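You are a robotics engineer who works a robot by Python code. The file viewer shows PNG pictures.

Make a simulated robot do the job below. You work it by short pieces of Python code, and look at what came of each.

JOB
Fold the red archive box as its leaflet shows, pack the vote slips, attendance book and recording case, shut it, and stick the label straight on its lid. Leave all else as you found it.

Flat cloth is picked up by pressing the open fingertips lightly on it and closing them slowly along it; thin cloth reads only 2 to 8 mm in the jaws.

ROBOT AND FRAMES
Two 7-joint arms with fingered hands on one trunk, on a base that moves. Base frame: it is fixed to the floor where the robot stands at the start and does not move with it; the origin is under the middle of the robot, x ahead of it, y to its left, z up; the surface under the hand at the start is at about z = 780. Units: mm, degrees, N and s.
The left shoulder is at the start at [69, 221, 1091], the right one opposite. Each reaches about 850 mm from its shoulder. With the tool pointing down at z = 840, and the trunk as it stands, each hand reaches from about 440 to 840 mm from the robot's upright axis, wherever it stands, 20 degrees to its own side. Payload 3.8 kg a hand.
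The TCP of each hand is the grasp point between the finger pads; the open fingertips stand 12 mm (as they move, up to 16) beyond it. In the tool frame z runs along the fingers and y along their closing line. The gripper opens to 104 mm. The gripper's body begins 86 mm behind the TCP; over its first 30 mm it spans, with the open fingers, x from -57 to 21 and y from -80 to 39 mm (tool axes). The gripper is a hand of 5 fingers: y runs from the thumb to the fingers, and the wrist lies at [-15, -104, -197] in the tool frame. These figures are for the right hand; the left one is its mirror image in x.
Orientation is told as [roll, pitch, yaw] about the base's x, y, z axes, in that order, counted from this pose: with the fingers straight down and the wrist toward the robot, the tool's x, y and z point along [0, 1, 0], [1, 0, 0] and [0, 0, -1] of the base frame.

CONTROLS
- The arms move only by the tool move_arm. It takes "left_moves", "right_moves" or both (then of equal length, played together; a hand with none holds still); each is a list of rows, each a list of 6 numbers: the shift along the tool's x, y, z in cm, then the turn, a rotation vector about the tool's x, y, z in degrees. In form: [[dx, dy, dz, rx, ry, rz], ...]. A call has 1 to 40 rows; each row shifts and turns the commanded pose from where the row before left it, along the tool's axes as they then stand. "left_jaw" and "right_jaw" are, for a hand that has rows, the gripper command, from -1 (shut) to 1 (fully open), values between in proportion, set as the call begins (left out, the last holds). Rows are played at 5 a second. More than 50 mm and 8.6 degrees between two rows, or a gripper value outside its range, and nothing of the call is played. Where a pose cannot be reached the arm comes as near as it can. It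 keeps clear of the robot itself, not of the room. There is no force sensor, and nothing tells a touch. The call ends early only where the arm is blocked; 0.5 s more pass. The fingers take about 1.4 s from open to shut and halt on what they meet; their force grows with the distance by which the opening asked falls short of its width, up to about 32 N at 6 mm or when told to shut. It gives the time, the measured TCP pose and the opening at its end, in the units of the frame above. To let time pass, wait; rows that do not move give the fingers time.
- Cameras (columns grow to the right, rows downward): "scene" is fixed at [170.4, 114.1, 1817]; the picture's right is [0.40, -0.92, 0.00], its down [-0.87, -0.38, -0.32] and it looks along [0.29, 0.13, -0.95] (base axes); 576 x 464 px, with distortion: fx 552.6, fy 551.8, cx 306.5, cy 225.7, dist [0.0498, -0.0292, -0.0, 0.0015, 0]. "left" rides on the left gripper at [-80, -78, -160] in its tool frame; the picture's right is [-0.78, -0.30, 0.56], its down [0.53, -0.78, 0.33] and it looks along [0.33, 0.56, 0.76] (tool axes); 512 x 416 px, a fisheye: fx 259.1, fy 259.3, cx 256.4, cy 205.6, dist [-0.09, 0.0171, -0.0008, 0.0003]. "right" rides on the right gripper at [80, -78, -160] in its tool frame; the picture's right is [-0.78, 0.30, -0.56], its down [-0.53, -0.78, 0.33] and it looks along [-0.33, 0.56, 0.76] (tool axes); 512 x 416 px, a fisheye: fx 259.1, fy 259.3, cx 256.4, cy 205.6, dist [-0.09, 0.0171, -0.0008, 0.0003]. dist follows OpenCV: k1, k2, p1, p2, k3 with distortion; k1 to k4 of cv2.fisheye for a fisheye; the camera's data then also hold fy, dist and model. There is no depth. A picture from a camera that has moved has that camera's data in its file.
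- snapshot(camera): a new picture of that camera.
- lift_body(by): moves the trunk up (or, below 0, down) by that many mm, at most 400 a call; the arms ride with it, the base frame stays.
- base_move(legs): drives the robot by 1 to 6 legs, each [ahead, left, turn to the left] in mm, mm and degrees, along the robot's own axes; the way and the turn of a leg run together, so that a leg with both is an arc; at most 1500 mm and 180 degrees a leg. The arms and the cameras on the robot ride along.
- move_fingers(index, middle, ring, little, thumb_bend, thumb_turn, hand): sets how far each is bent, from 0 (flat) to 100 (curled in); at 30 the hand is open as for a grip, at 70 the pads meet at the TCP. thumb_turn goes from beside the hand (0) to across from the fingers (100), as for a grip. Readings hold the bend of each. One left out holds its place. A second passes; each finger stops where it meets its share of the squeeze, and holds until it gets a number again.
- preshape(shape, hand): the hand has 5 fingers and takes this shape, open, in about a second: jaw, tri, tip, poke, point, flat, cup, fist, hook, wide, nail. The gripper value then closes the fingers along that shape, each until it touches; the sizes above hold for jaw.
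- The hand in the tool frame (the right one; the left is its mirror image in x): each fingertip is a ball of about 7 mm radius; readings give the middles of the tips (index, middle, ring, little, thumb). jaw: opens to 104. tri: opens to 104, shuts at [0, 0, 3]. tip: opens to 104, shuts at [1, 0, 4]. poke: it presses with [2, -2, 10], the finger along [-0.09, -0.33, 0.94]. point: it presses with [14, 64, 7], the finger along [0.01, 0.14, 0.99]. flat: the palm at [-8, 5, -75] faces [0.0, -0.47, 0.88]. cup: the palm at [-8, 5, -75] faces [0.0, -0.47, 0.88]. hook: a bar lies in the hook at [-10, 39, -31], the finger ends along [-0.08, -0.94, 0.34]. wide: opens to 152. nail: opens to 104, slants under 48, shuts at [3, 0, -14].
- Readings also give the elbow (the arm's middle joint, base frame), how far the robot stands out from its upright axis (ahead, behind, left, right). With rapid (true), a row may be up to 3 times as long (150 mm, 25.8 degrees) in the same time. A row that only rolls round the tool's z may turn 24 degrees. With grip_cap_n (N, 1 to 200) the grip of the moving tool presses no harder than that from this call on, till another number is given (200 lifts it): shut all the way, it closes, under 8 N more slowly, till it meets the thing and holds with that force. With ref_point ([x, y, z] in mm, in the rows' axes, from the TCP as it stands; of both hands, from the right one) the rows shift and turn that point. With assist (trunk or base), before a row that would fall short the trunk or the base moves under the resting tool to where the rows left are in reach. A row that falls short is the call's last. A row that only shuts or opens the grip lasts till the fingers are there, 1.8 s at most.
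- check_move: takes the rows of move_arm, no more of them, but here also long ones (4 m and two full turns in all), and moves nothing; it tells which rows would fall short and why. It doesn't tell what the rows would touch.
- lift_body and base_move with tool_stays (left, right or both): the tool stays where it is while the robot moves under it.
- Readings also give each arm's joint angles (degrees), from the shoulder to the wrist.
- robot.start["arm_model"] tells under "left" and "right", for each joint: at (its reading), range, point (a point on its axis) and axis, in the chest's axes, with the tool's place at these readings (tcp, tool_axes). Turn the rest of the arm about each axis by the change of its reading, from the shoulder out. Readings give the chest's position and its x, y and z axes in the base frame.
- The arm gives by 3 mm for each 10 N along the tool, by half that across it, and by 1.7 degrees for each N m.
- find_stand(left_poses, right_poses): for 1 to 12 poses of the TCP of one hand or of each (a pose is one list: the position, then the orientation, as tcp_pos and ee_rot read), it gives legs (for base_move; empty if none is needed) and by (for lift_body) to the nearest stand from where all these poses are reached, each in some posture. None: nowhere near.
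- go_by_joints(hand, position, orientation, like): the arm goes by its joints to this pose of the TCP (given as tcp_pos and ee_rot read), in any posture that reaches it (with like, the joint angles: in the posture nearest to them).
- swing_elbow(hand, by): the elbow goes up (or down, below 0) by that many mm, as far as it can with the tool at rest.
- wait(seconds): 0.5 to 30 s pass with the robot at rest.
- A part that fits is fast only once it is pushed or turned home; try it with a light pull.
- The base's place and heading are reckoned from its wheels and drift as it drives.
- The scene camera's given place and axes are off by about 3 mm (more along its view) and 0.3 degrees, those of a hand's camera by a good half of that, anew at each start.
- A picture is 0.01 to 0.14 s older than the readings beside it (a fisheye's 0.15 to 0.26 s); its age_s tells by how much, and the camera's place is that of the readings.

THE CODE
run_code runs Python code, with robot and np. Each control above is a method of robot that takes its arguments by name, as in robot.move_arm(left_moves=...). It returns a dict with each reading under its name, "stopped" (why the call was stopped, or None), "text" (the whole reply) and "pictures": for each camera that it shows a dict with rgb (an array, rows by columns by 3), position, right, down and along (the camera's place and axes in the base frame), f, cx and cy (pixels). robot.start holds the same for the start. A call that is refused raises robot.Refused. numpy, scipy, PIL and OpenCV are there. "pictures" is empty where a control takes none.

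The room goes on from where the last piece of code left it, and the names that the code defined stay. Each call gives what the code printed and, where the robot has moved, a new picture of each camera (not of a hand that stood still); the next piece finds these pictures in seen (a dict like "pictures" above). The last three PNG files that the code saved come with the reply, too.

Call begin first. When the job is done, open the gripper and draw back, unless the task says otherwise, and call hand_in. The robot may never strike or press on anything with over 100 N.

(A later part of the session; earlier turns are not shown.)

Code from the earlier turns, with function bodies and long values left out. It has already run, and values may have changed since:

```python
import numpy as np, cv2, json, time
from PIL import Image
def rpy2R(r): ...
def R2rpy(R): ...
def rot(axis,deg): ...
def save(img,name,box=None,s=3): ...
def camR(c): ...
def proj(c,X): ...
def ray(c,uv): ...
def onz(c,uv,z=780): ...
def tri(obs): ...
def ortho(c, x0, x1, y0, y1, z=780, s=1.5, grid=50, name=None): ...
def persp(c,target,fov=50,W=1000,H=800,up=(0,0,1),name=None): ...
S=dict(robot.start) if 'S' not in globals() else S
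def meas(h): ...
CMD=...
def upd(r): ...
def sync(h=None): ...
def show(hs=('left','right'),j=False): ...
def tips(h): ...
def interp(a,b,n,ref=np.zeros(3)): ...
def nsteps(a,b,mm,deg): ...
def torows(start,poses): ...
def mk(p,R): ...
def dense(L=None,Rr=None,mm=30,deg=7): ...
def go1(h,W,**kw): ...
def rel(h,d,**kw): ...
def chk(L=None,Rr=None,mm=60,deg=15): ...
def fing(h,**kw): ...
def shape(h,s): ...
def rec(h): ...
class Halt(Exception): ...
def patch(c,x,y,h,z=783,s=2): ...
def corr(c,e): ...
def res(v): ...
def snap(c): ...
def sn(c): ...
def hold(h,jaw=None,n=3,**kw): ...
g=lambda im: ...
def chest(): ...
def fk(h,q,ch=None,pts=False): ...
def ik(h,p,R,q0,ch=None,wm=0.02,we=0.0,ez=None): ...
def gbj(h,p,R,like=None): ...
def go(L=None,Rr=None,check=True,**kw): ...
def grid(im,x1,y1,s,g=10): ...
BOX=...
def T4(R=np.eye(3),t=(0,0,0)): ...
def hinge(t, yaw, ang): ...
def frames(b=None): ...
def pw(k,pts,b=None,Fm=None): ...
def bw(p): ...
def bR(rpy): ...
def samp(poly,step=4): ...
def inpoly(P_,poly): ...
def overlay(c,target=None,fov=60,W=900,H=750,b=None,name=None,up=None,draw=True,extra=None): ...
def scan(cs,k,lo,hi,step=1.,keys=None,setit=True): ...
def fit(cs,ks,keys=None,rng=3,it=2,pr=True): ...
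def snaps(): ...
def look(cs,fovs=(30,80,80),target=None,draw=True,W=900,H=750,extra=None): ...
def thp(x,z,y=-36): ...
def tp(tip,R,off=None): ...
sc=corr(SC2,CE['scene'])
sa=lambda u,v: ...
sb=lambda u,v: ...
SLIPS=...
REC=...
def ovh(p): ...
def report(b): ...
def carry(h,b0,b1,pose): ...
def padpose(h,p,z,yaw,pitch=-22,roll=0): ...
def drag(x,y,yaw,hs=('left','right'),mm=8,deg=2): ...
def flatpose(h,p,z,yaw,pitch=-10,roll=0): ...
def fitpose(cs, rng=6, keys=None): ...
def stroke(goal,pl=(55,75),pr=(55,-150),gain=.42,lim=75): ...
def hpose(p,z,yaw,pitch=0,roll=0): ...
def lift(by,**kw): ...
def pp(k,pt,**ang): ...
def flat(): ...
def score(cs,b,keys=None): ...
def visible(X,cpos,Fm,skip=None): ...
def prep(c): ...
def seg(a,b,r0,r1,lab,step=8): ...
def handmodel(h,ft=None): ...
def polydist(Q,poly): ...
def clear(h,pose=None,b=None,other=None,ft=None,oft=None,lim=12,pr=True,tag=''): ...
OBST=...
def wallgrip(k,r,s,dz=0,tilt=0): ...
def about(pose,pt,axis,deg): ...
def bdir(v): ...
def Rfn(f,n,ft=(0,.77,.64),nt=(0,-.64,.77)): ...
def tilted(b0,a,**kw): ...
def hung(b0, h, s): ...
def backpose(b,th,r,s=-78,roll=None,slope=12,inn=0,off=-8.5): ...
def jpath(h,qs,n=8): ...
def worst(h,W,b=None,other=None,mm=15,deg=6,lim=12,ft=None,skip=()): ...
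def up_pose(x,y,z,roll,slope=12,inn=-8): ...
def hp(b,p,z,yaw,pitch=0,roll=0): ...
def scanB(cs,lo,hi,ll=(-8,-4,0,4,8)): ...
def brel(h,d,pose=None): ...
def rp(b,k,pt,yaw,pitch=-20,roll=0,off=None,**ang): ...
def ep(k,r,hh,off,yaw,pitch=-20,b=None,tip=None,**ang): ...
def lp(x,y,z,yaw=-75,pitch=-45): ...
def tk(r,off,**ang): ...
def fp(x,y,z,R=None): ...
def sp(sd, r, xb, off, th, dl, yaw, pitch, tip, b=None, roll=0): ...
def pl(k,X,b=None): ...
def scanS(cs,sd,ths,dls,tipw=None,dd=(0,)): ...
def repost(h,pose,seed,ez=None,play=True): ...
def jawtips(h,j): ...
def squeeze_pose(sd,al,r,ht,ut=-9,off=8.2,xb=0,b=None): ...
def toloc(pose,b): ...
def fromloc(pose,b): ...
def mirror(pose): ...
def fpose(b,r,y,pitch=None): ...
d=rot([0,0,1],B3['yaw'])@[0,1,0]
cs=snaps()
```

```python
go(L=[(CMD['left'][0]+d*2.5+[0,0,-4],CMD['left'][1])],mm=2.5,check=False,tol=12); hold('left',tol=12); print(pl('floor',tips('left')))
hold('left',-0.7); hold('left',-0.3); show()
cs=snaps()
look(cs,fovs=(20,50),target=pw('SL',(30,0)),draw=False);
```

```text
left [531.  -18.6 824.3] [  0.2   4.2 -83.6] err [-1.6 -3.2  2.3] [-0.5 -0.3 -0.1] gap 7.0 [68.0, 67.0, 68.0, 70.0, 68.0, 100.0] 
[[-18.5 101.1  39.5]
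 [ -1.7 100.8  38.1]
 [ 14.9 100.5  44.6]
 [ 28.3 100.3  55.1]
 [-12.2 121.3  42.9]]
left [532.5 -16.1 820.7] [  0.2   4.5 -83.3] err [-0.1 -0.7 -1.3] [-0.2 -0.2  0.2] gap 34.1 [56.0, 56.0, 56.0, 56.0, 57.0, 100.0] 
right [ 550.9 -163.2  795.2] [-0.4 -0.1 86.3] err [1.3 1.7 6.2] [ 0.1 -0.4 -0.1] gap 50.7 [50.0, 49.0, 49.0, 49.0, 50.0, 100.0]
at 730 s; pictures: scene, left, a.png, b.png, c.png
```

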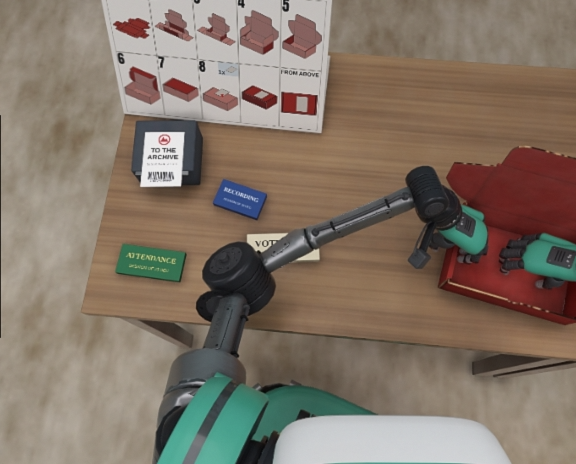

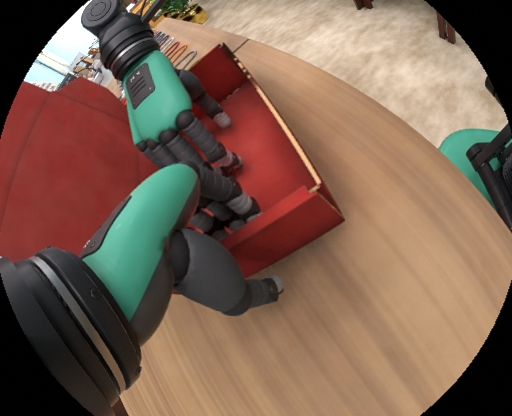

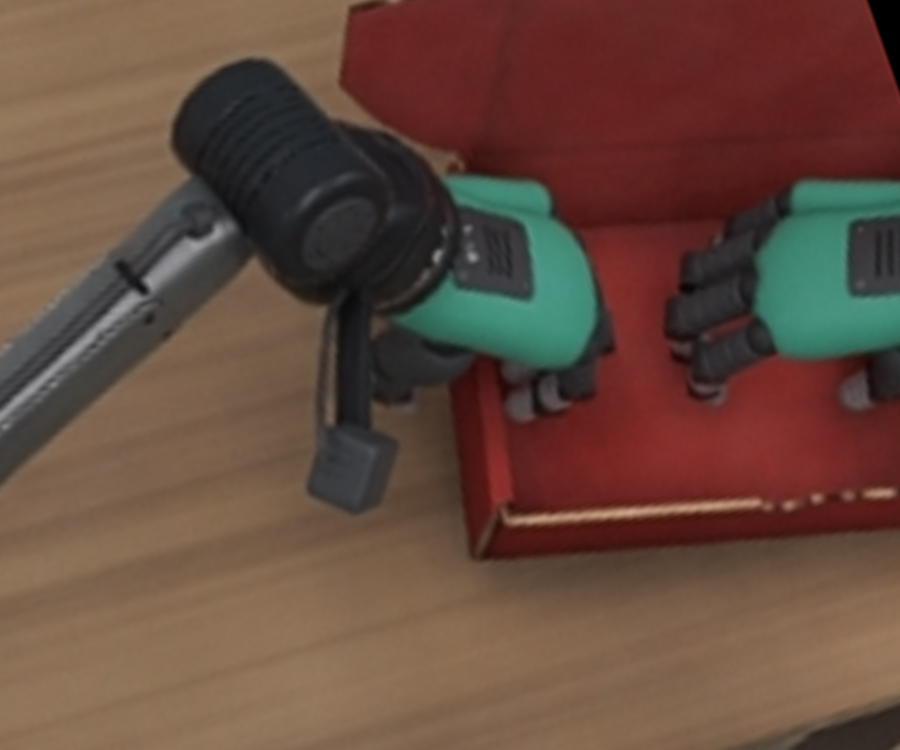

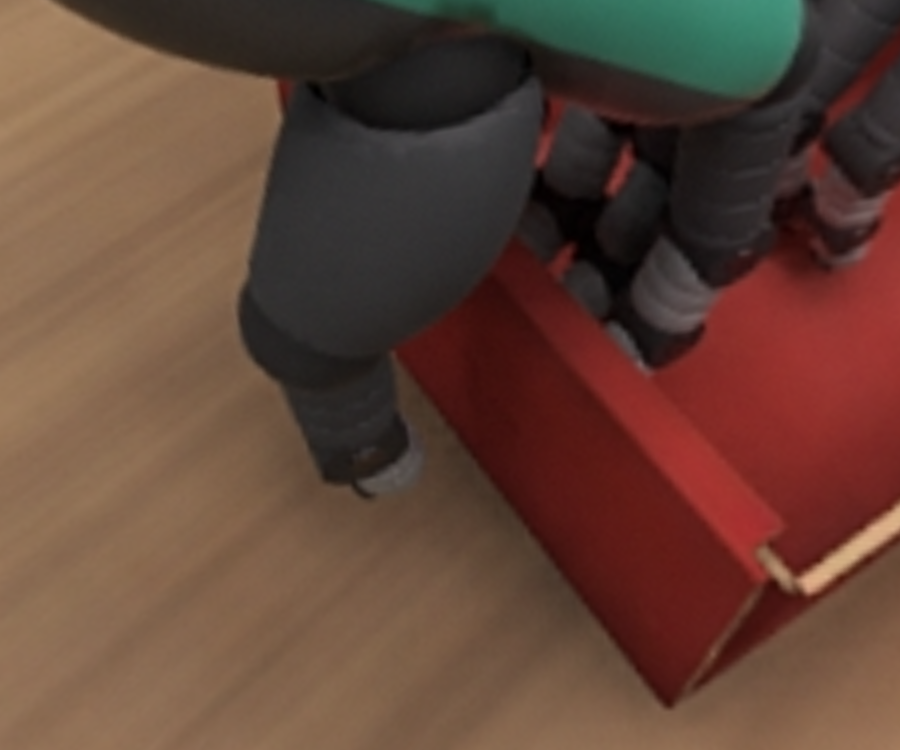

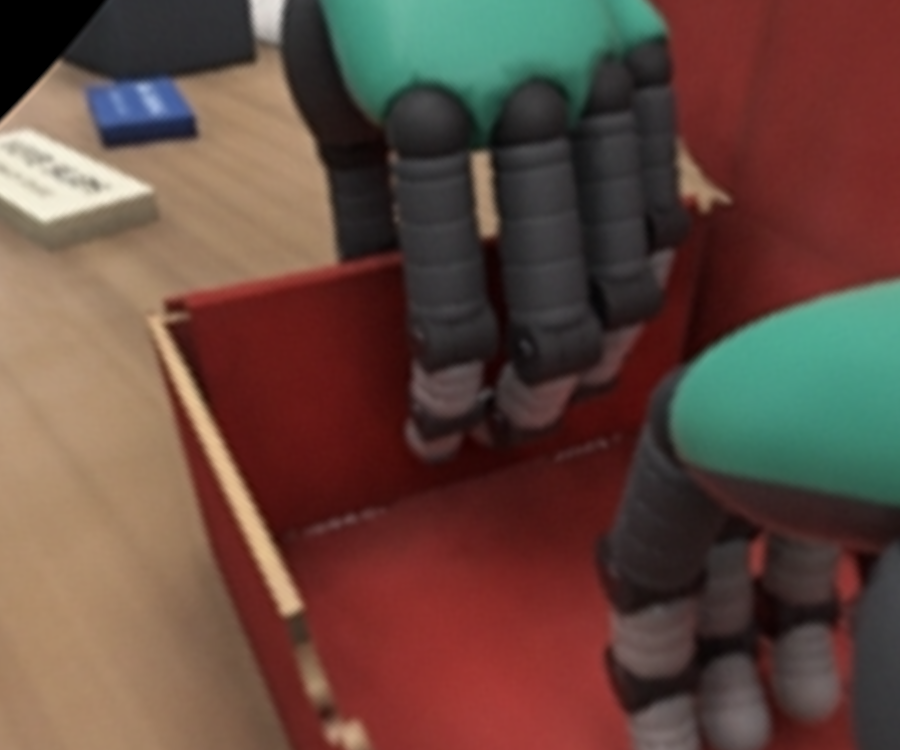

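```python
BOX.update(SL=91,rL=90,iL=90,SR=90,rR=90,iR=90)
cs0=cs
Lp=(CMD['left'][0]+[0,0,80],CMD['left'][1]); Rp=(CMD['right'][0]+[0,0,115],CMD['right'][1])
go(L=[(CMD['left'][0]+[0,0,20],CMD['left'][1]),Lp],Rr=[(CMD['right'][0]+[0,0,20],CMD['right'][1]),Rp],mm=20)
cs=snaps()
fit(cs,['x','y','yaw','F','B','lid','SL','SR','iL','iR'],it=3)
look(cs,fovs=(22,70),target=pw('floor',(0,0,20)));
```

```text
left [530.6 -17.  899.9] [  0.1   4.6 -83.3] err [-2.  -1.6 -2.1] [-0.2 -0.1  0.2] gap 34.1 [56.0, 56.0, 56.0, 56.0, 57.0, 100.0] 
right [ 548.6 -165.4  904. ] [-0.2 -0.1 86.3] err [-1.  -0.5  0. ] [ 0.1 -0.2 -0.1] gap 53.6 [49.0, 49.0, 49.0, 49.0, 51.0, 100.0] 
{'x': 557.5, 'y': -132.4, 'yaw': 6.3, 'F': 86.7, 'B': 89.5, 'lid': -4.5, 'SL': 89.7, 'SR': 86.3, 'iL': 95.6, 'iR': 92.6} 1377
at 731 s; pictures: scene, right, left, a.png, b.png, c.png
```

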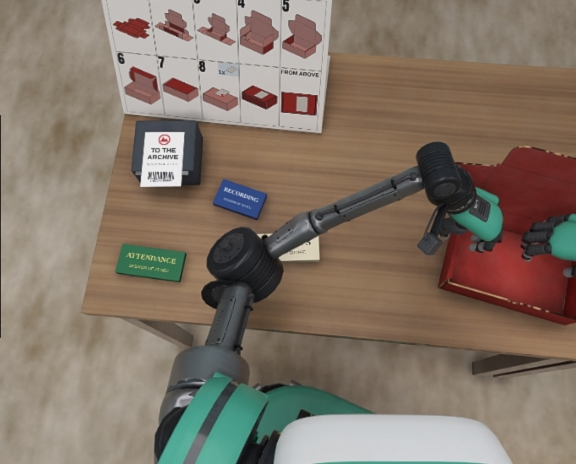

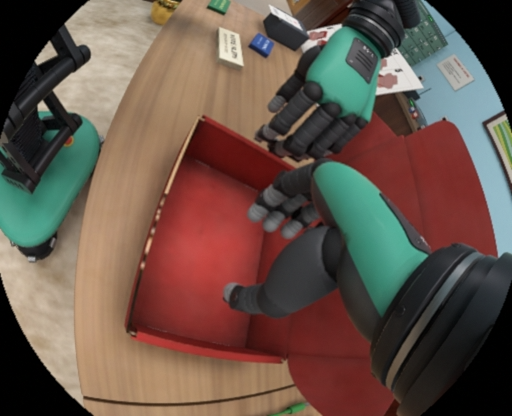

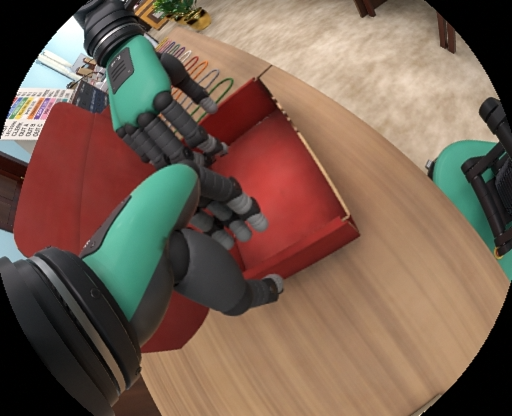

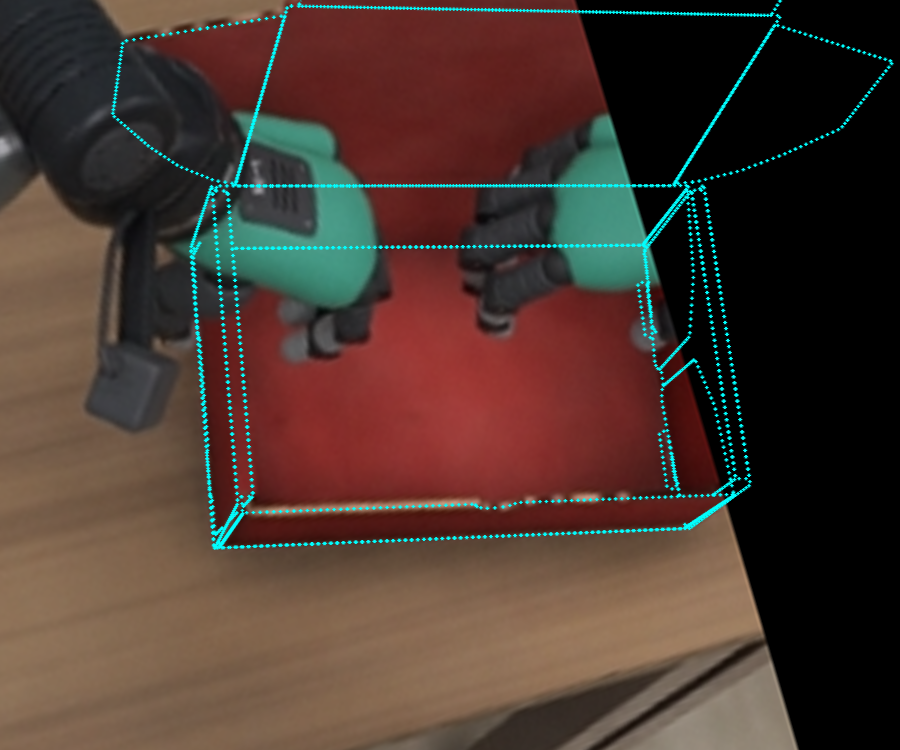

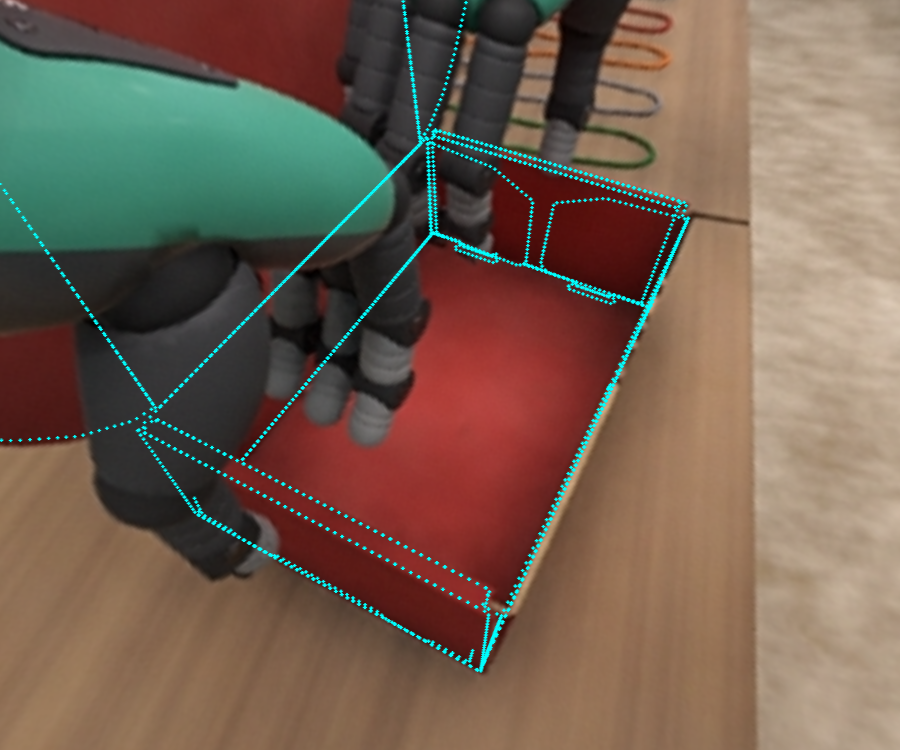

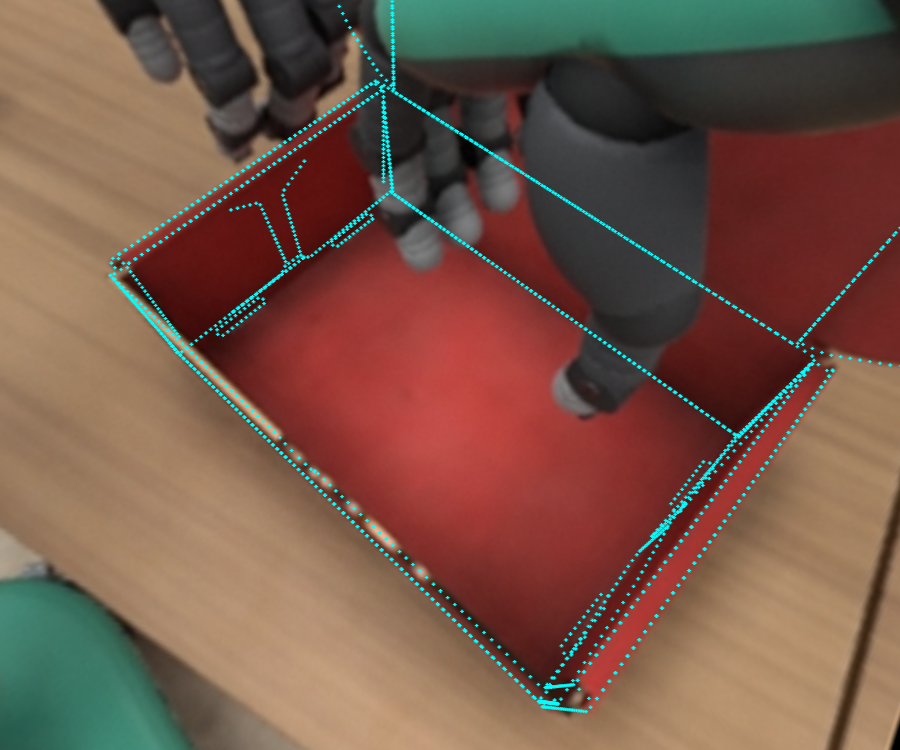

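```python
BOX.update(SL=90,SR=90,iL=90,iR=90,B=88,lid=-2)
Rpark=mk((470,-290,960),[0,-10,60]); worst('right',[(CMD['right'][0]+[-40,0,40],CMD['right'][1]),Rpark])
go(Rr=[(CMD['right'][0]+[-40,0,40],CMD['right'][1]),Rpark])
Gl=(np.array([-8,114,48.]),rpy2R([0,0,-90])); G=fromloc(Gl,BOX)
worst('left',[(G[0]+[0,0,60],G[1]),G])
go(L=[(G[0]+[0,0,60],G[1]),G],mm=15); hold('left',-0.9,grip_cap_n=15); show(['left'])
BT={**BOX,'x':560.,'y':-30.,'yaw':0.}
G2=fromloc(Gl,BT); go(L=[(G2[0]+[0,0,.5],G2[1])],mm=10,deg=2); hold('left',-0.3,grip_cap_n=200)
go(L=[(G2[0]+[0,0,75],G2[1])],mm=15); show(j=True)
BOX.update(x=560.,y=-30.,yaw=0.)
cs=snaps(); fitpose(cs); fit(cs,['x','y','yaw','F','B','lid','wL','wR','tuck'])
look(cs,fovs=(30,80),target=pw('floor',(0,0,60)));
```

```text
right 13 steps; nearest: {}
right [ 471.3 -289.4  962.1] [-0.1 -9.9 60. ] err [1.3 0.6 2.1] [-0.1 -0.  -0. ] gap 53.6 [49.0, 49.0, 49.0, 49.0, 51.0, 100.0] 
left 5 steps; nearest: {}
left [537.7 -19.9 829. ] [  0.2   0.1 -83.4] err [0.8 0.1 0.3] [ 0.1 -0.2  0.3] gap 34.1 [56.0, 56.0, 56.0, 56.0, 57.0, 100.0] 
left [537.7 -19.9 828.6] [  0.1   0.1 -83.5] err [ 0.8  0.1 -0.1] [ 0.1 -0.1  0.2] gap 9.8 [68.0, 68.0, 69.0, 70.0, 67.0, 100.0] 
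left [551.6  82.9 828.7] [  0.1  -0.1 -89.9] err [-0.4 -1.1 -0.5] [-0.1 -0.1  0.1] gap 8.2 [68.0, 68.0, 69.0, 70.0, 68.0, 100.0] 
left [551.1  84.1 906.5] [  0.1   0.  -89.8] err [-0.9  0.1  2.8] [ 0.  -0.1  0.2] gap 35.7 [56.0, 57.0, 56.0, 56.0, 56.0, 100.0] 
left [551.1  84.1 906.5] [  0.1   0.  -89.8] err [-0.9  0.1  2.8] [ 0.  -0.1  0.2] gap 35.7 [56.0, 57.0, 56.0, 56.0, 56.0, 100.0] [70.9, 29.5, -41.4, 85.2, 86.1, -91.4, -46.4]
right [ 471.2 -289.4  962.1] [-0.1 -9.9 60. ] err [1.2 0.6 2.1] [-0.1 -0.  -0. ] gap 53.6 [49.0, 49.0, 49.0, 49.0, 51.0, 100.0] [98.8, 88.7, -79.0, 111.2, 123.2, -60.8, -43.6]
{'x': 566.5, 'y': -32.2, 'yaw': 5.6} 1264
{'x': 566.4, 'y': -32.2, 'yaw': 5.6, 'F': 86.3, 'B': 87.3, 'lid': -1.2, 'wL': -0.4, 'wR': 1.7, 'tuck': -1.3} 1280
at 744 s; pictures: scene, right, left, a.png, b.png, c.png
```

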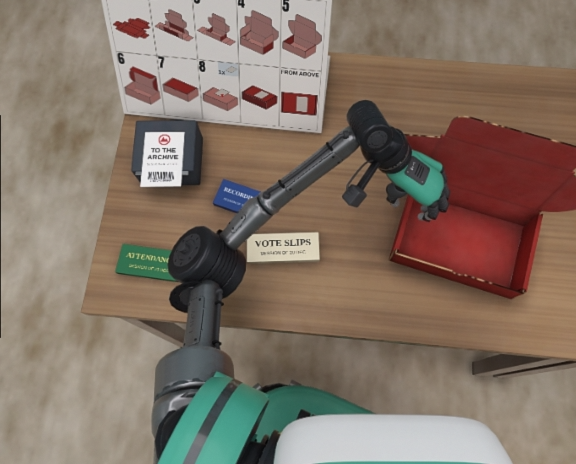

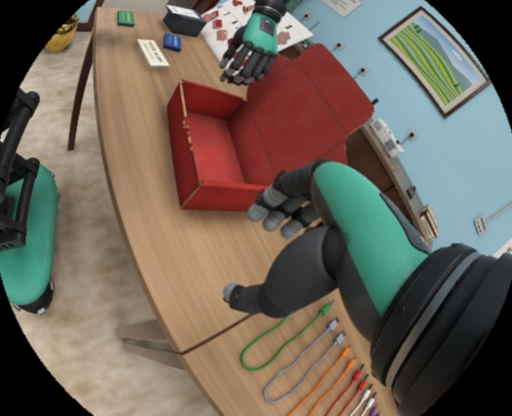

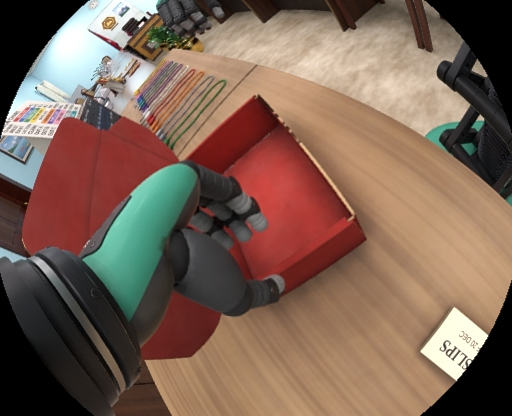

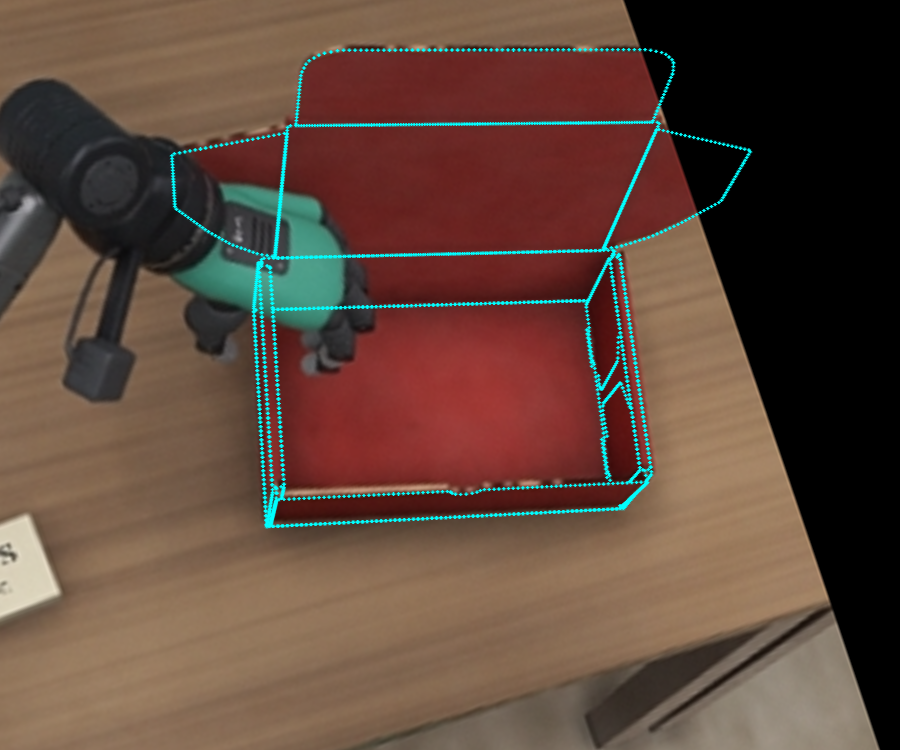

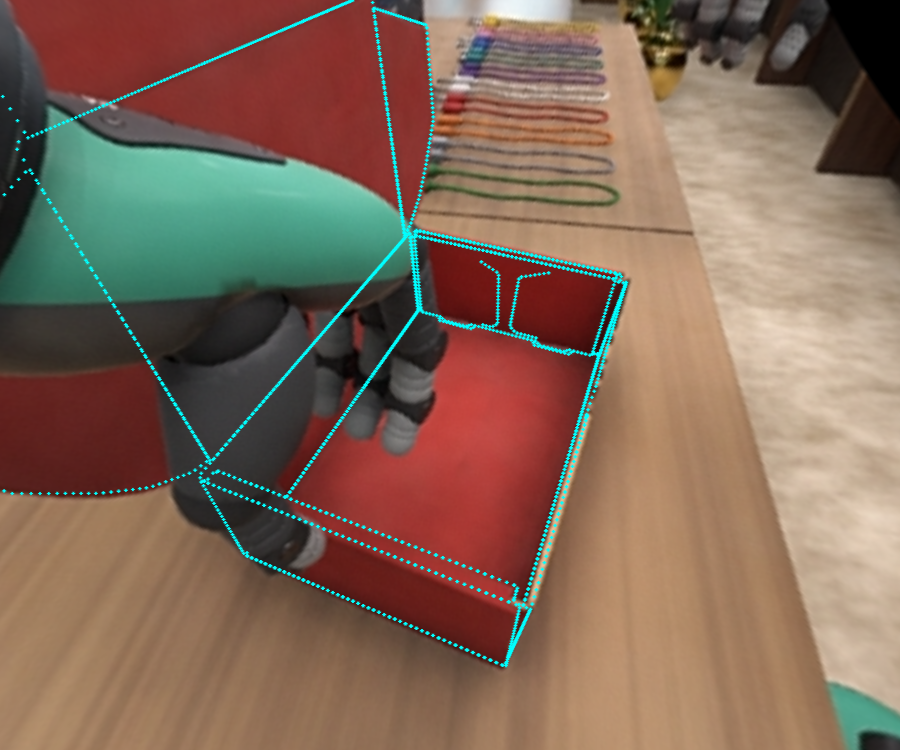

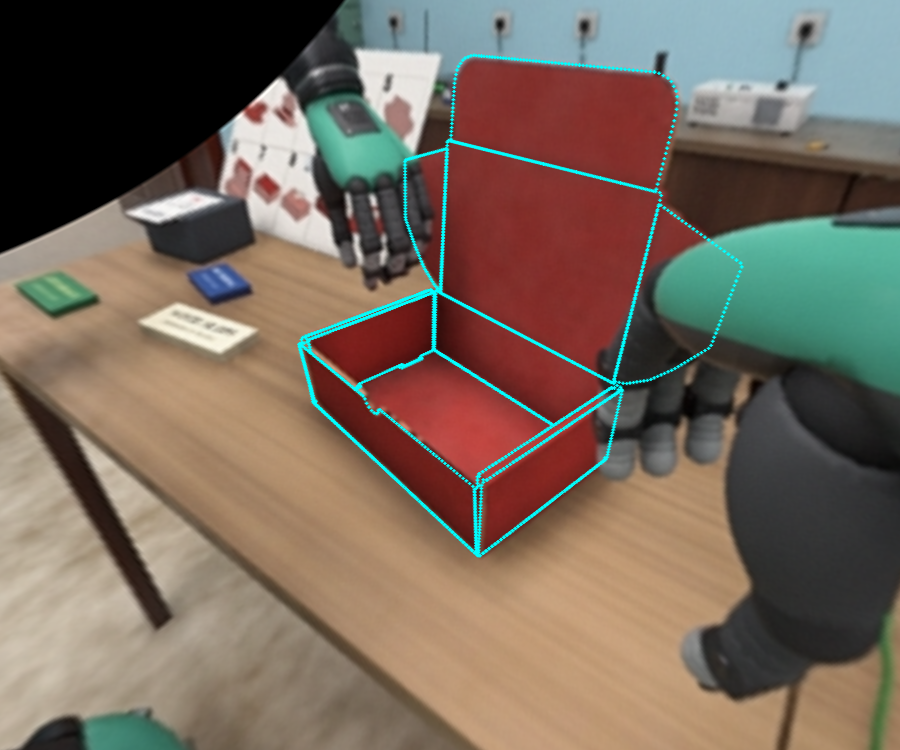

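```python
B4=dict(BOX); csB=cs
print(np.round(SLIPS),np.round(REC))
for dz in (0,110):
  ch=(chest()[0]+[0,0,dz],chest()[1])
  for nm,p,yaw in [('slips',(421,275,792),26),('book',(300,495,792),20),('rec',(477,392,795),8),('box',(566,-32,795),5.6),('boxup',(566,-32,900),5.6)]:
    for pit in (0,):
        q,e,m=ik('left',p,[0,pit,yaw],[80,40,-70,110,50,-80,40],ch=ch); print(dz,nm,q.round(),round(e,1),round(m),fk('left',q,ch,pts=True)[3].round())
print(OBST.keys())
```

```text
[[416. 349. 802.]
 [477. 225. 793.]
 [426. 201. 796.]
 [367. 326. 800.]] [[498. 436. 813.]
 [510. 352. 792.]
 [453. 345. 807.]
 [446. 434. 811.]]
0 slips [ 53.  80. -62. 139.  32. -80.  90.] 0.0 5 [ 128.  504. 1044.]
0 book [ 56. 130. -86. 133.  40. -19.  68.] 0.0 11 [ -45.  462. 1213.]
0 rec [ 31.  95. -40. 120.  53. -43.  55.] 0.0 24 [  87.  513. 1107.]
0 box [ 88.  18. -91.  92.  40. -81.  85.] 0.0 34 [ 348.  281. 1023.]
0 boxup [107.  18. -95.  95.  58. -82.  86.] 0.0 33 [ 354.  284. 1116.]
110 slips [ 28.  69. -53. 127.  13. -73.  91.] 0.0 17 [ 120.  485. 1086.]
110 book [ 49. 112. -95. 122.  -7. -22. 112.] 0.0 22 [  18.  503. 1264.]
110 rec [ 21.  81. -40. 110.  35. -39.  59.] 0.0 34 [ 101.  506. 1142.]
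110 box [ 64.  13. -78.  82.  18. -76.  77.] 0.0 36 [ 303.  259. 1029.]
110 boxup [ 87.  18. -90.  92.  39. -81.  85.] 0.0 34 [ 347.  280. 1128.]
dict_keys(['leaflet', 'slips', 'rec', 'disp', 'patch'])
at 744 s; pictures: none, as the robot has not moved
```

```python
print({k:v for k,v in S.items() if 'base' in k or 'stand' in k or 'chest' in k})
r=upd(robot.base_move(legs=[[-130,0,0]])); sync()
print({k:v for k,v in S.items() if 'base' in k or 'stand' in k or 'chest' in k}); show(j=True)
cs=snaps(); print(cs[0]['position'],csB[0]['position'])
b0=dict(BOX)
fit(cs[:1],['x','y','yaw']); BOX.update(b0); fit(cs[1:2],['x','y','yaw']); BOX.update(b0); fit(cs[2:],['x','y','yaw']); BOX.update(b0)
fit(csB[:1],['x','y','yaw']); BOX.update(b0); fit(csB[1:2],['x','y','yaw']); BOX.update(b0); fit(csB[2:],['x','y','yaw']); BOX.update(b0)
```

```text
{'stands out': [617.0, 316.0, 427.0, 574.0], 'chest position': [29.9, -0.5, 1099.5], 'chest axes': [[0.9786, 0.0, -0.2056], [0.0, 1.0, 0.0001], [0.2056, -0.0001, 0.9786]]}
{'stands out': [617.0, 344.0, 427.0, 574.0], 'chest position': [-101.3, 0.8, 1099.1], 'chest axes': [[0.9784, 0.001, -0.2066], [-0.001, 1.0, 0.0001], [0.2066, 0.0001, 0.9784]]}
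left [420.4  84.3 904.3] [  0.    0.  -89.8] err [0. 0. 0.] [0. 0. 0.] gap 35.7 [56.0, 57.0, 56.0, 56.0, 56.0, 100.0] [70.8, 29.4, -41.5, 85.2, 86.1, -91.4, -46.4]
right [ 340.4 -288.3  961.2] [-0.1 -9.9 60. ] err [0. 0. 0.] [0. 0. 0.] gap 53.6 [49.0, 49.0, 49.0, 49.0, 51.0, 100.0] [98.8, 88.7, -79.1, 111.2, 123.2, -60.8, -43.6]
[ 169.6  114.4 1816.4] [ 169.6  114.4 1816.4]
{'x': 567.4, 'y': -32.8, 'yaw': 5.5} 404
{'x': 566.3, 'y': -30.0, 'yaw': 5.9} 149
{'x': 565.2, 'y': -34.8, 'yaw': 6.0} 238
{'x': 567.6, 'y': -32.9, 'yaw': 5.1} 416
{'x': 565.3, 'y': -31.2, 'yaw': 5.1} 491
{'x': 567.5, 'y': -33.8, 'yaw': 6.1} 428
at 745 s; pictures: scene, right, left
```

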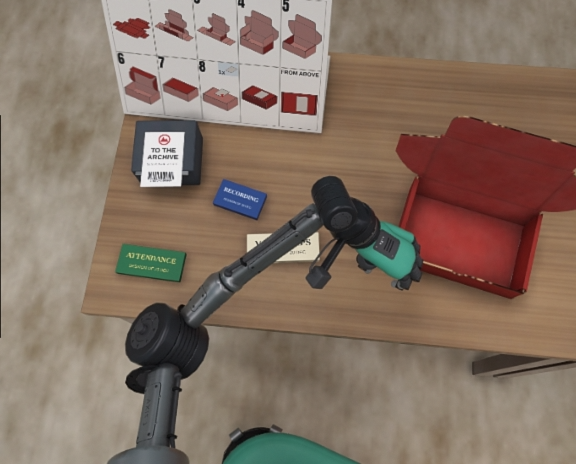

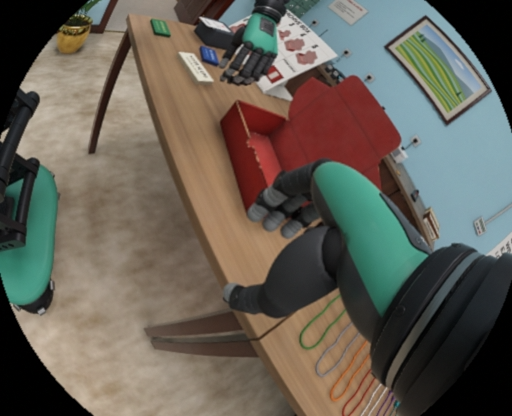

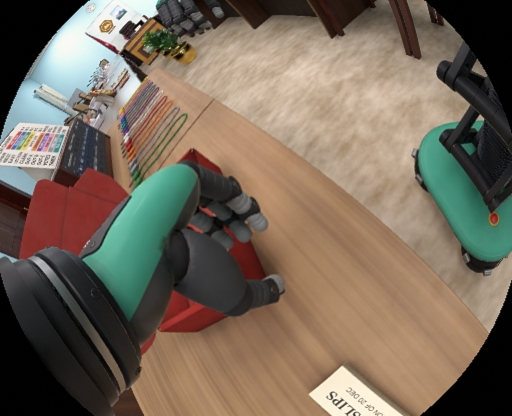

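```python
V1=mk((400,290,915),[0,0,26])
q,e,m=ik('left',*V1,[70,40,-60,110,40,-80,80]); print(q.round(),e,m)
worst('left',[V1],lim=30); chk(L=[V1])
go(L=[V1],lj=0.6); show(j=True)
cs=snaps(); cV1=cs
persp(cs[1],(420,290,790),fov=70,name='b.png'); ortho(cs[0],230,560,170,620,z=796,s=2,name='a.png');
```

```text
[ 97.  70. -81. 120.  55. -85.  75.] 0.0031026076873888558 24.46834551225031
left 20 steps; nearest: {}
8 every row is in reach
left fingertips at the last pose, as now bent (base frame): [[423.0, 296.0, 911.0], [416.0, 310.0, 912.0], [409.0, 327.0, 915.0], [405.0, 340.0, 928.0], [374.0, 278.0, 912.0]]
left [397.7 290.6 915.4] [-0.3 -0.2 26.3] err [-2.3  0.6  0.4] [-0.2 -0.3  0.3] gap 85.9 [38.0, 38.0, 38.0, 38.0, 37.0, 98.0] 
left [397.7 290.6 915.4] [-0.3 -0.2 26.3] err [-2.3  0.6  0.4] [-0.2 -0.3  0.3] gap 85.9 [38.0, 38.0, 38.0, 38.0, 37.0, 98.0] [53.7, 57.4, -30.8, 120.3, 40.1, -99.8, 62.0]
right [ 341.9 -288.3  961.5] [-0.1 -9.9 60. ] err [1.5 0.  0.3] [0. 0. 0.] gap 53.6 [49.0, 49.0, 49.0, 49.0, 51.0, 100.0] [98.8, 88.7, -79.1, 111.2, 123.2, -60.8, -43.6]
at 749 s; pictures: scene, left, b.png, a.png
```

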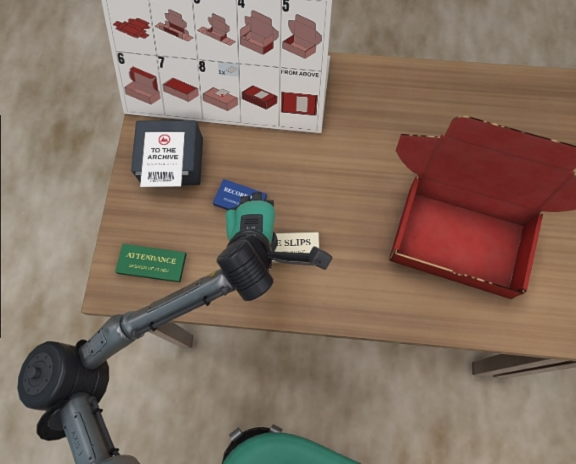

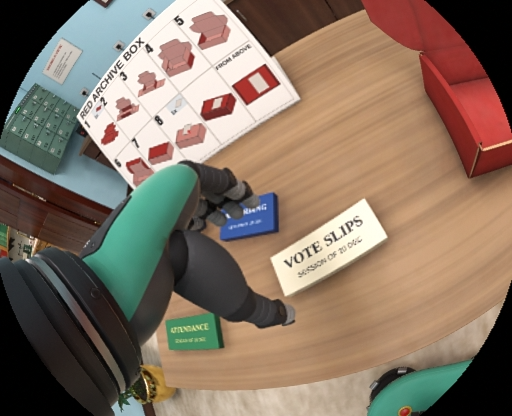

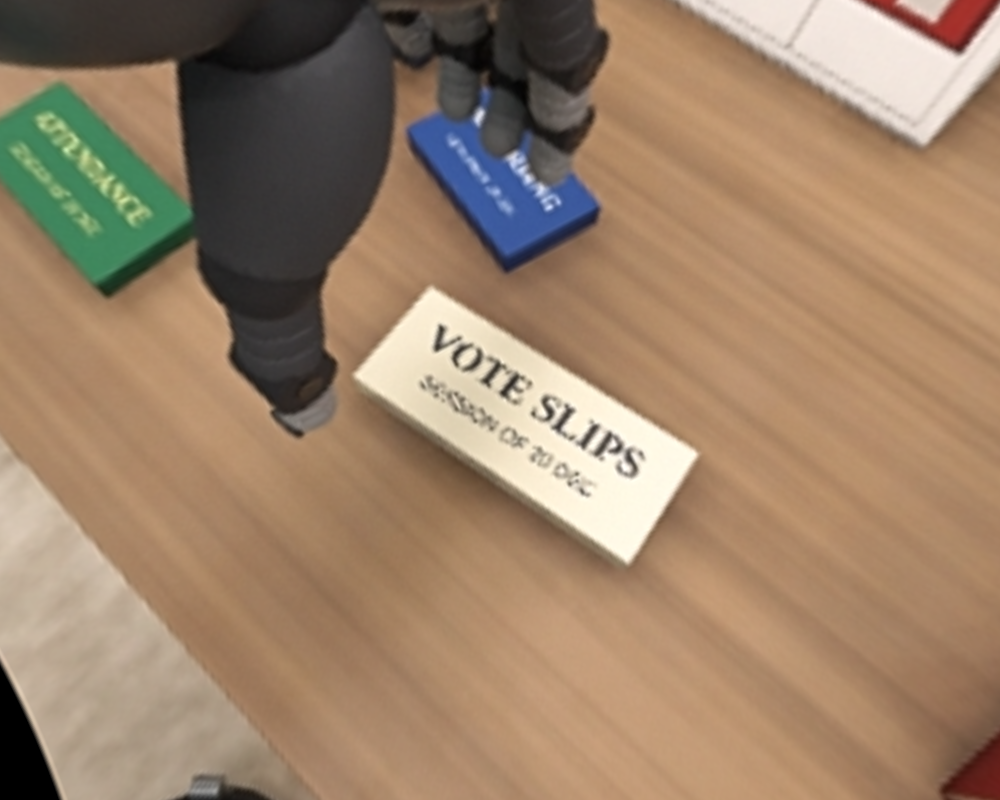

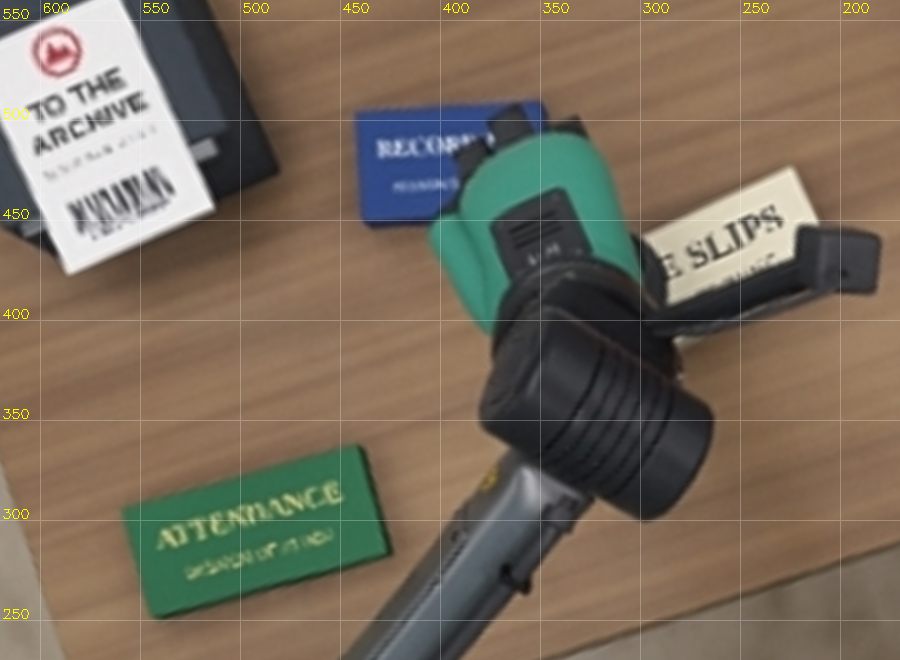

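```python
from scipy.optimize import minimize
def gradrgb(c):
    if '_gg' not in c:
        im=np.log(cv2.GaussianBlur(c['rgb'].astype(np.float32),(0,0),0.6)+15)
        c['_gg']=(cv2.Sobel(im,cv2.CV_32F,1,0)/8,cv2.Sobel(im,cv2.CV_32F,0,1)/8)
    return c['_gg']
def cub(p):
    x,y,yaw,Wd,L,H=p[:6]; z0=p[6] if len(p)>6 else 779.5; R=rot([0,0,1],yaw)
    return np.array([[x,y,z0]+R@[a*Wd/2,b*L/2,c*H] for c in (1,0) for a,b in ((1,1),(1,-1),(-1,-1),(-1,1))])
def cubedges(p,cpos):
    V=cub(p); E=[(i,(i+1)%4) for i in range(4)]; ctr=V.mean(0)
    for i in range(4):
        j=(i+1)%4; m=(V[i]+V[j]+V[i+4]+V[j+4])/4
        if (m-ctr)@(cpos-m)>0: E+=[(i+4,j+4),(i,i+4),(j,j+4)]
    return V,sorted(set(E))
def edgescore(c,A,B_,n=20):
    gx,gy=gradrgb(c); t=np.linspace(.06,.94,n)[:,None]; X=A+(B_-A)*t
    u=proj(c,X); v=proj(c,X+(B_-A)*.01)-u; Ln=np.linalg.norm(v,axis=1)+1e-9; v/=Ln[:,None]
    f=lambda g:cv2.remap(g,u[:,:1].astype(np.float32),u[:,1:].astype(np.float32),cv2.INTER_CUBIC)[:,0]
    e=np.linalg.norm(f(gx)*v[:,1:]-f(gy)*v[:,:1],axis=1)
    return np.sum(np.tanh(e/0.4)*np.minimum(Ln*100/n,3))
def cubscore(p,cs):
    s=0
    for c in cs:
        V,E=cubedges(p,c['position'])
        for i,j in E: s+=edgescore(c,V[i],V[j])
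    return s
def cubfit(p,cs,free=range(6)):
    p=np.array(p,float); free=list(free)
    for it in range(3):
        for k in free:
            vs=p[k]+np.arange(-4,4.1,.5); vs_=[cubscore(np.where(np.arange(len(p))==k,v,p),cs) for v in vs]; p[k]=vs[int(np.argmax(vs_))]
    def f(v):
        q=p.copy(); q[free]+=v; return -cubscore(q,cs)
    o=minimize(f,np.zeros(len(free)),method='Nelder-Mead',options=dict(initial_simplex=np.vstack([np.zeros(len(free)),np.eye(len(free))]),maxfev=300)); p[free]+=o.x
    return p
def drawcub(c,ps,target,fov,W=450,H=375):
    v=persp(c,target,fov=fov,W=W,H=H); im=v['rgb'].copy()
    for p in ps:
        V,E=cubedges(p,c['position']); u=proj(v,V)
        for i,j in E: cv2.line(im,tuple(np.round(u[i]*16).astype(int)),tuple(np.round(u[j]*16).astype(int)),(255,0,255),1,cv2.LINE_AA,4)
    return im
vw=[sc,cV1[1],csB[2]]
IT={}
for nm,p in dict(slips=(421.5,275,26,55,137,18),book=(295,496,15,56,122,15),rec=(479,392,3,56,93,15)).items():
    IT[nm]=cubfit(p,vw); print(nm,IT[nm].round(1), cubfit(IT[nm],[cV1[1]],free=(0,1,2)).round(1), cubfit(IT[nm],[sc],free=(0,1,2)).round(1))
im=np.vstack([np.hstack([drawcub(c,[p],(p[0],p[1],790),2*np.degrees(np.arctan(100/np.linalg.norm(c['position']-[p[0],p[1],790]))),400,300) for c in vw]) for p in IT.values()])
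Image.fromarray(im).save('a.png')
```

```text
slips [424.5 278.5  26.3  56.1 139.9  12.6] [424.9 279.6  27.1  56.1 139.9  12.6] [424.6 276.1  25.4  56.1 139.9  12.6]
book [293.9 494.9  15.4  59.2 122.8  11.3] [289.9 494.6  18.5  59.2 122.8  11.3] [294.4 494.7  15.5  59.2 122.8  11.3]
rec [480.2 395.8   4.5  56.9  95.1  12.3] [479.5 402.3   4.2  56.9  95.1  12.3] [481.4 395.2   3.6  56.9  95.1  12.3]
at 749 s; pictures: a.png
```

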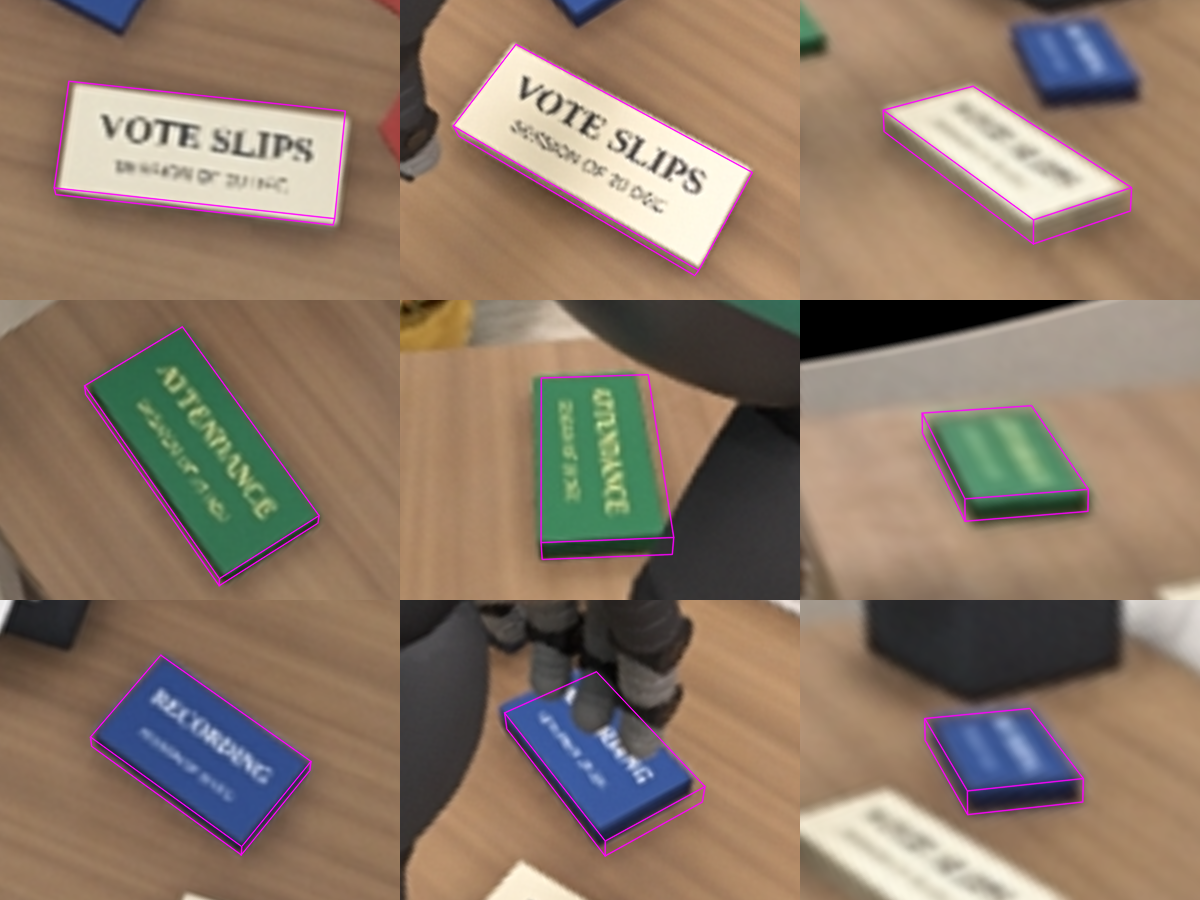

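```python
def itempose(x,y,yaw,z,dx=-4):
    R=rpy2R([0,0,yaw]); return (np.array([x,y,z])+R[:,0]*dx,R)
Pk=itempose(425,279,26.7,792.3)
go(L=[(Pk[0]+[0,0,45],Pk[1])],lj=0.55); go(L=[(Pk[0]+[0,0,8],Pk[1])],mm=12); 
err=meas('left')[0]-CMD['left'][0]; print(err)
go(L=[(Pk[0]-err,Pk[1])],mm=4)
c=snap('left'); print(cubfit(IT['slips'],[c],free=(0,1,2)).round(1)); print(tips('left'))
Image.fromarray(drawcub(c,[IT['slips']],(425,279,790),70,900,750)).save('a.png')
```

```text
left [427.8 278.  838.5] [-0.1  0.1 26.5] err [1.  2.6 1.2] [-0.1  0.  -0.2] gap 83.5 [39.0, 39.0, 39.0, 40.0, 38.0, 98.0] 
left [424.9 275.7 800.7] [-0.1  0.  26.5] err [-1.9  0.3  0.4] [-0.1 -0.  -0.2] gap 81.0 [39.0, 39.0, 39.0, 40.0, 39.0, 98.0] 
[-1.9  0.3  0.4]
left [427.  275.7 793.8] [-0.1  0.  26.5] err [-1.7  0.5  1.9] [-0.1 -0.  -0.2] gap 81.0 [39.0, 39.0, 39.0, 40.0, 39.0, 98.0] 
[424.1 274.8  25.6  56.1 139.9  12.6]
[[471.8 290.8 789.2]
 [464.2 306.  790.2]
 [457.6 322.4 793.4]
 [451.8 335.3 808.5]
 [384.  254.2 791. ]]
at 753 s; pictures: scene, left, a.png
```

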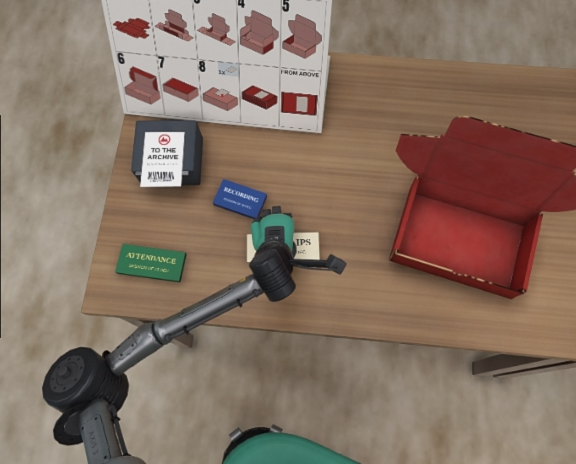

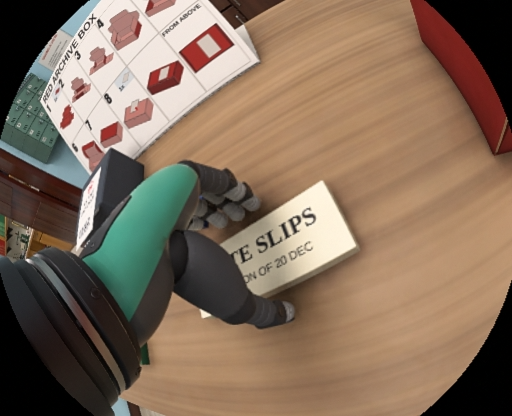

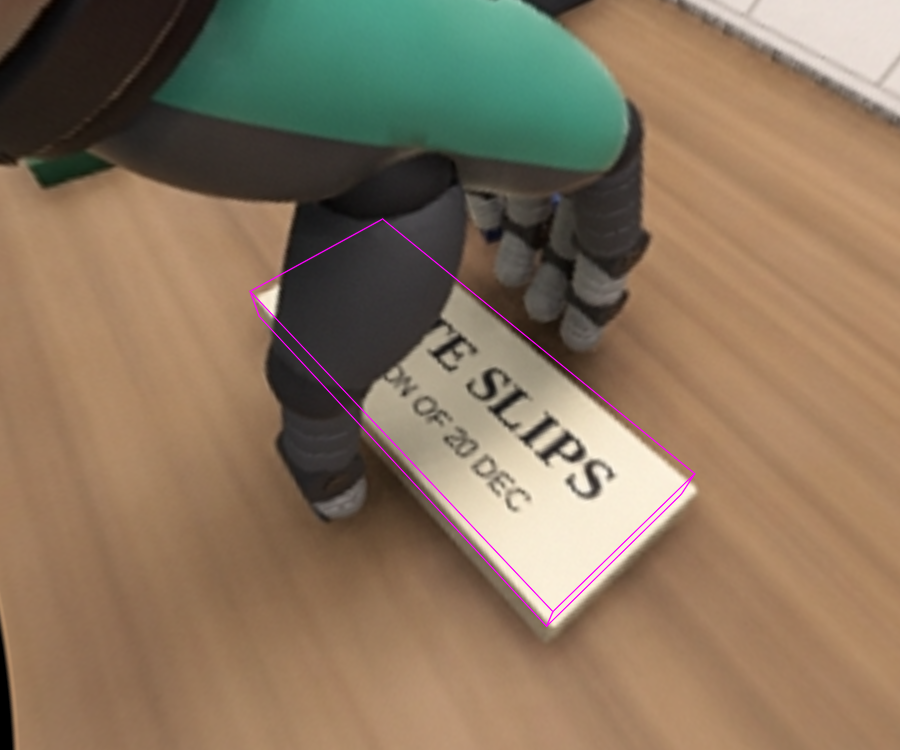

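```python
P0=(CMD['left'][0]+[-1.5,-1.5,-1.5],rpy2R([0,-1,26]))
go(L=[P0],mm=4); hold('left',-0.3,grip_cap_n=14); hold('left'); show(['left']); print(tips('left'))
go(L=[(P0[0]+[0,0,25],P0[1])],mm=6)
c=snap('left'); persp(c,meas('left')[0],fov=70,name='a.png');
```

```text
left [426.7 272.1 791.8] [ 0.  -1.1 26. ] err [-0.5 -1.6  1.4] [ 0.  -0.1  0. ] gap 81.0 [39.0, 39.0, 39.0, 40.0, 39.0, 98.0] 
left [426.2 271.6 792.3] [-0.1 -0.9 26. ] err [-1.  -2.1  1.9] [-0.1  0.  -0. ] gap 48.6 [51.0, 51.0, 51.0, 56.0, 52.0, 100.0] 
[[458.1 280.4 788.7]
 [450.6 296.2 789.2]
 [443.5 310.4 792.8]
 [432.6 321.8 804.3]
 [396.5 256.  788.1]]
left [425.8 272.3 816.1] [-0.1 -1.1 26.1] err [-1.4 -1.4  0.7] [-0.  -0.1  0.1] gap 48.5 [51.0, 51.0, 51.0, 56.0, 53.0, 100.0]
at 757 s; pictures: scene, left, a.png
```

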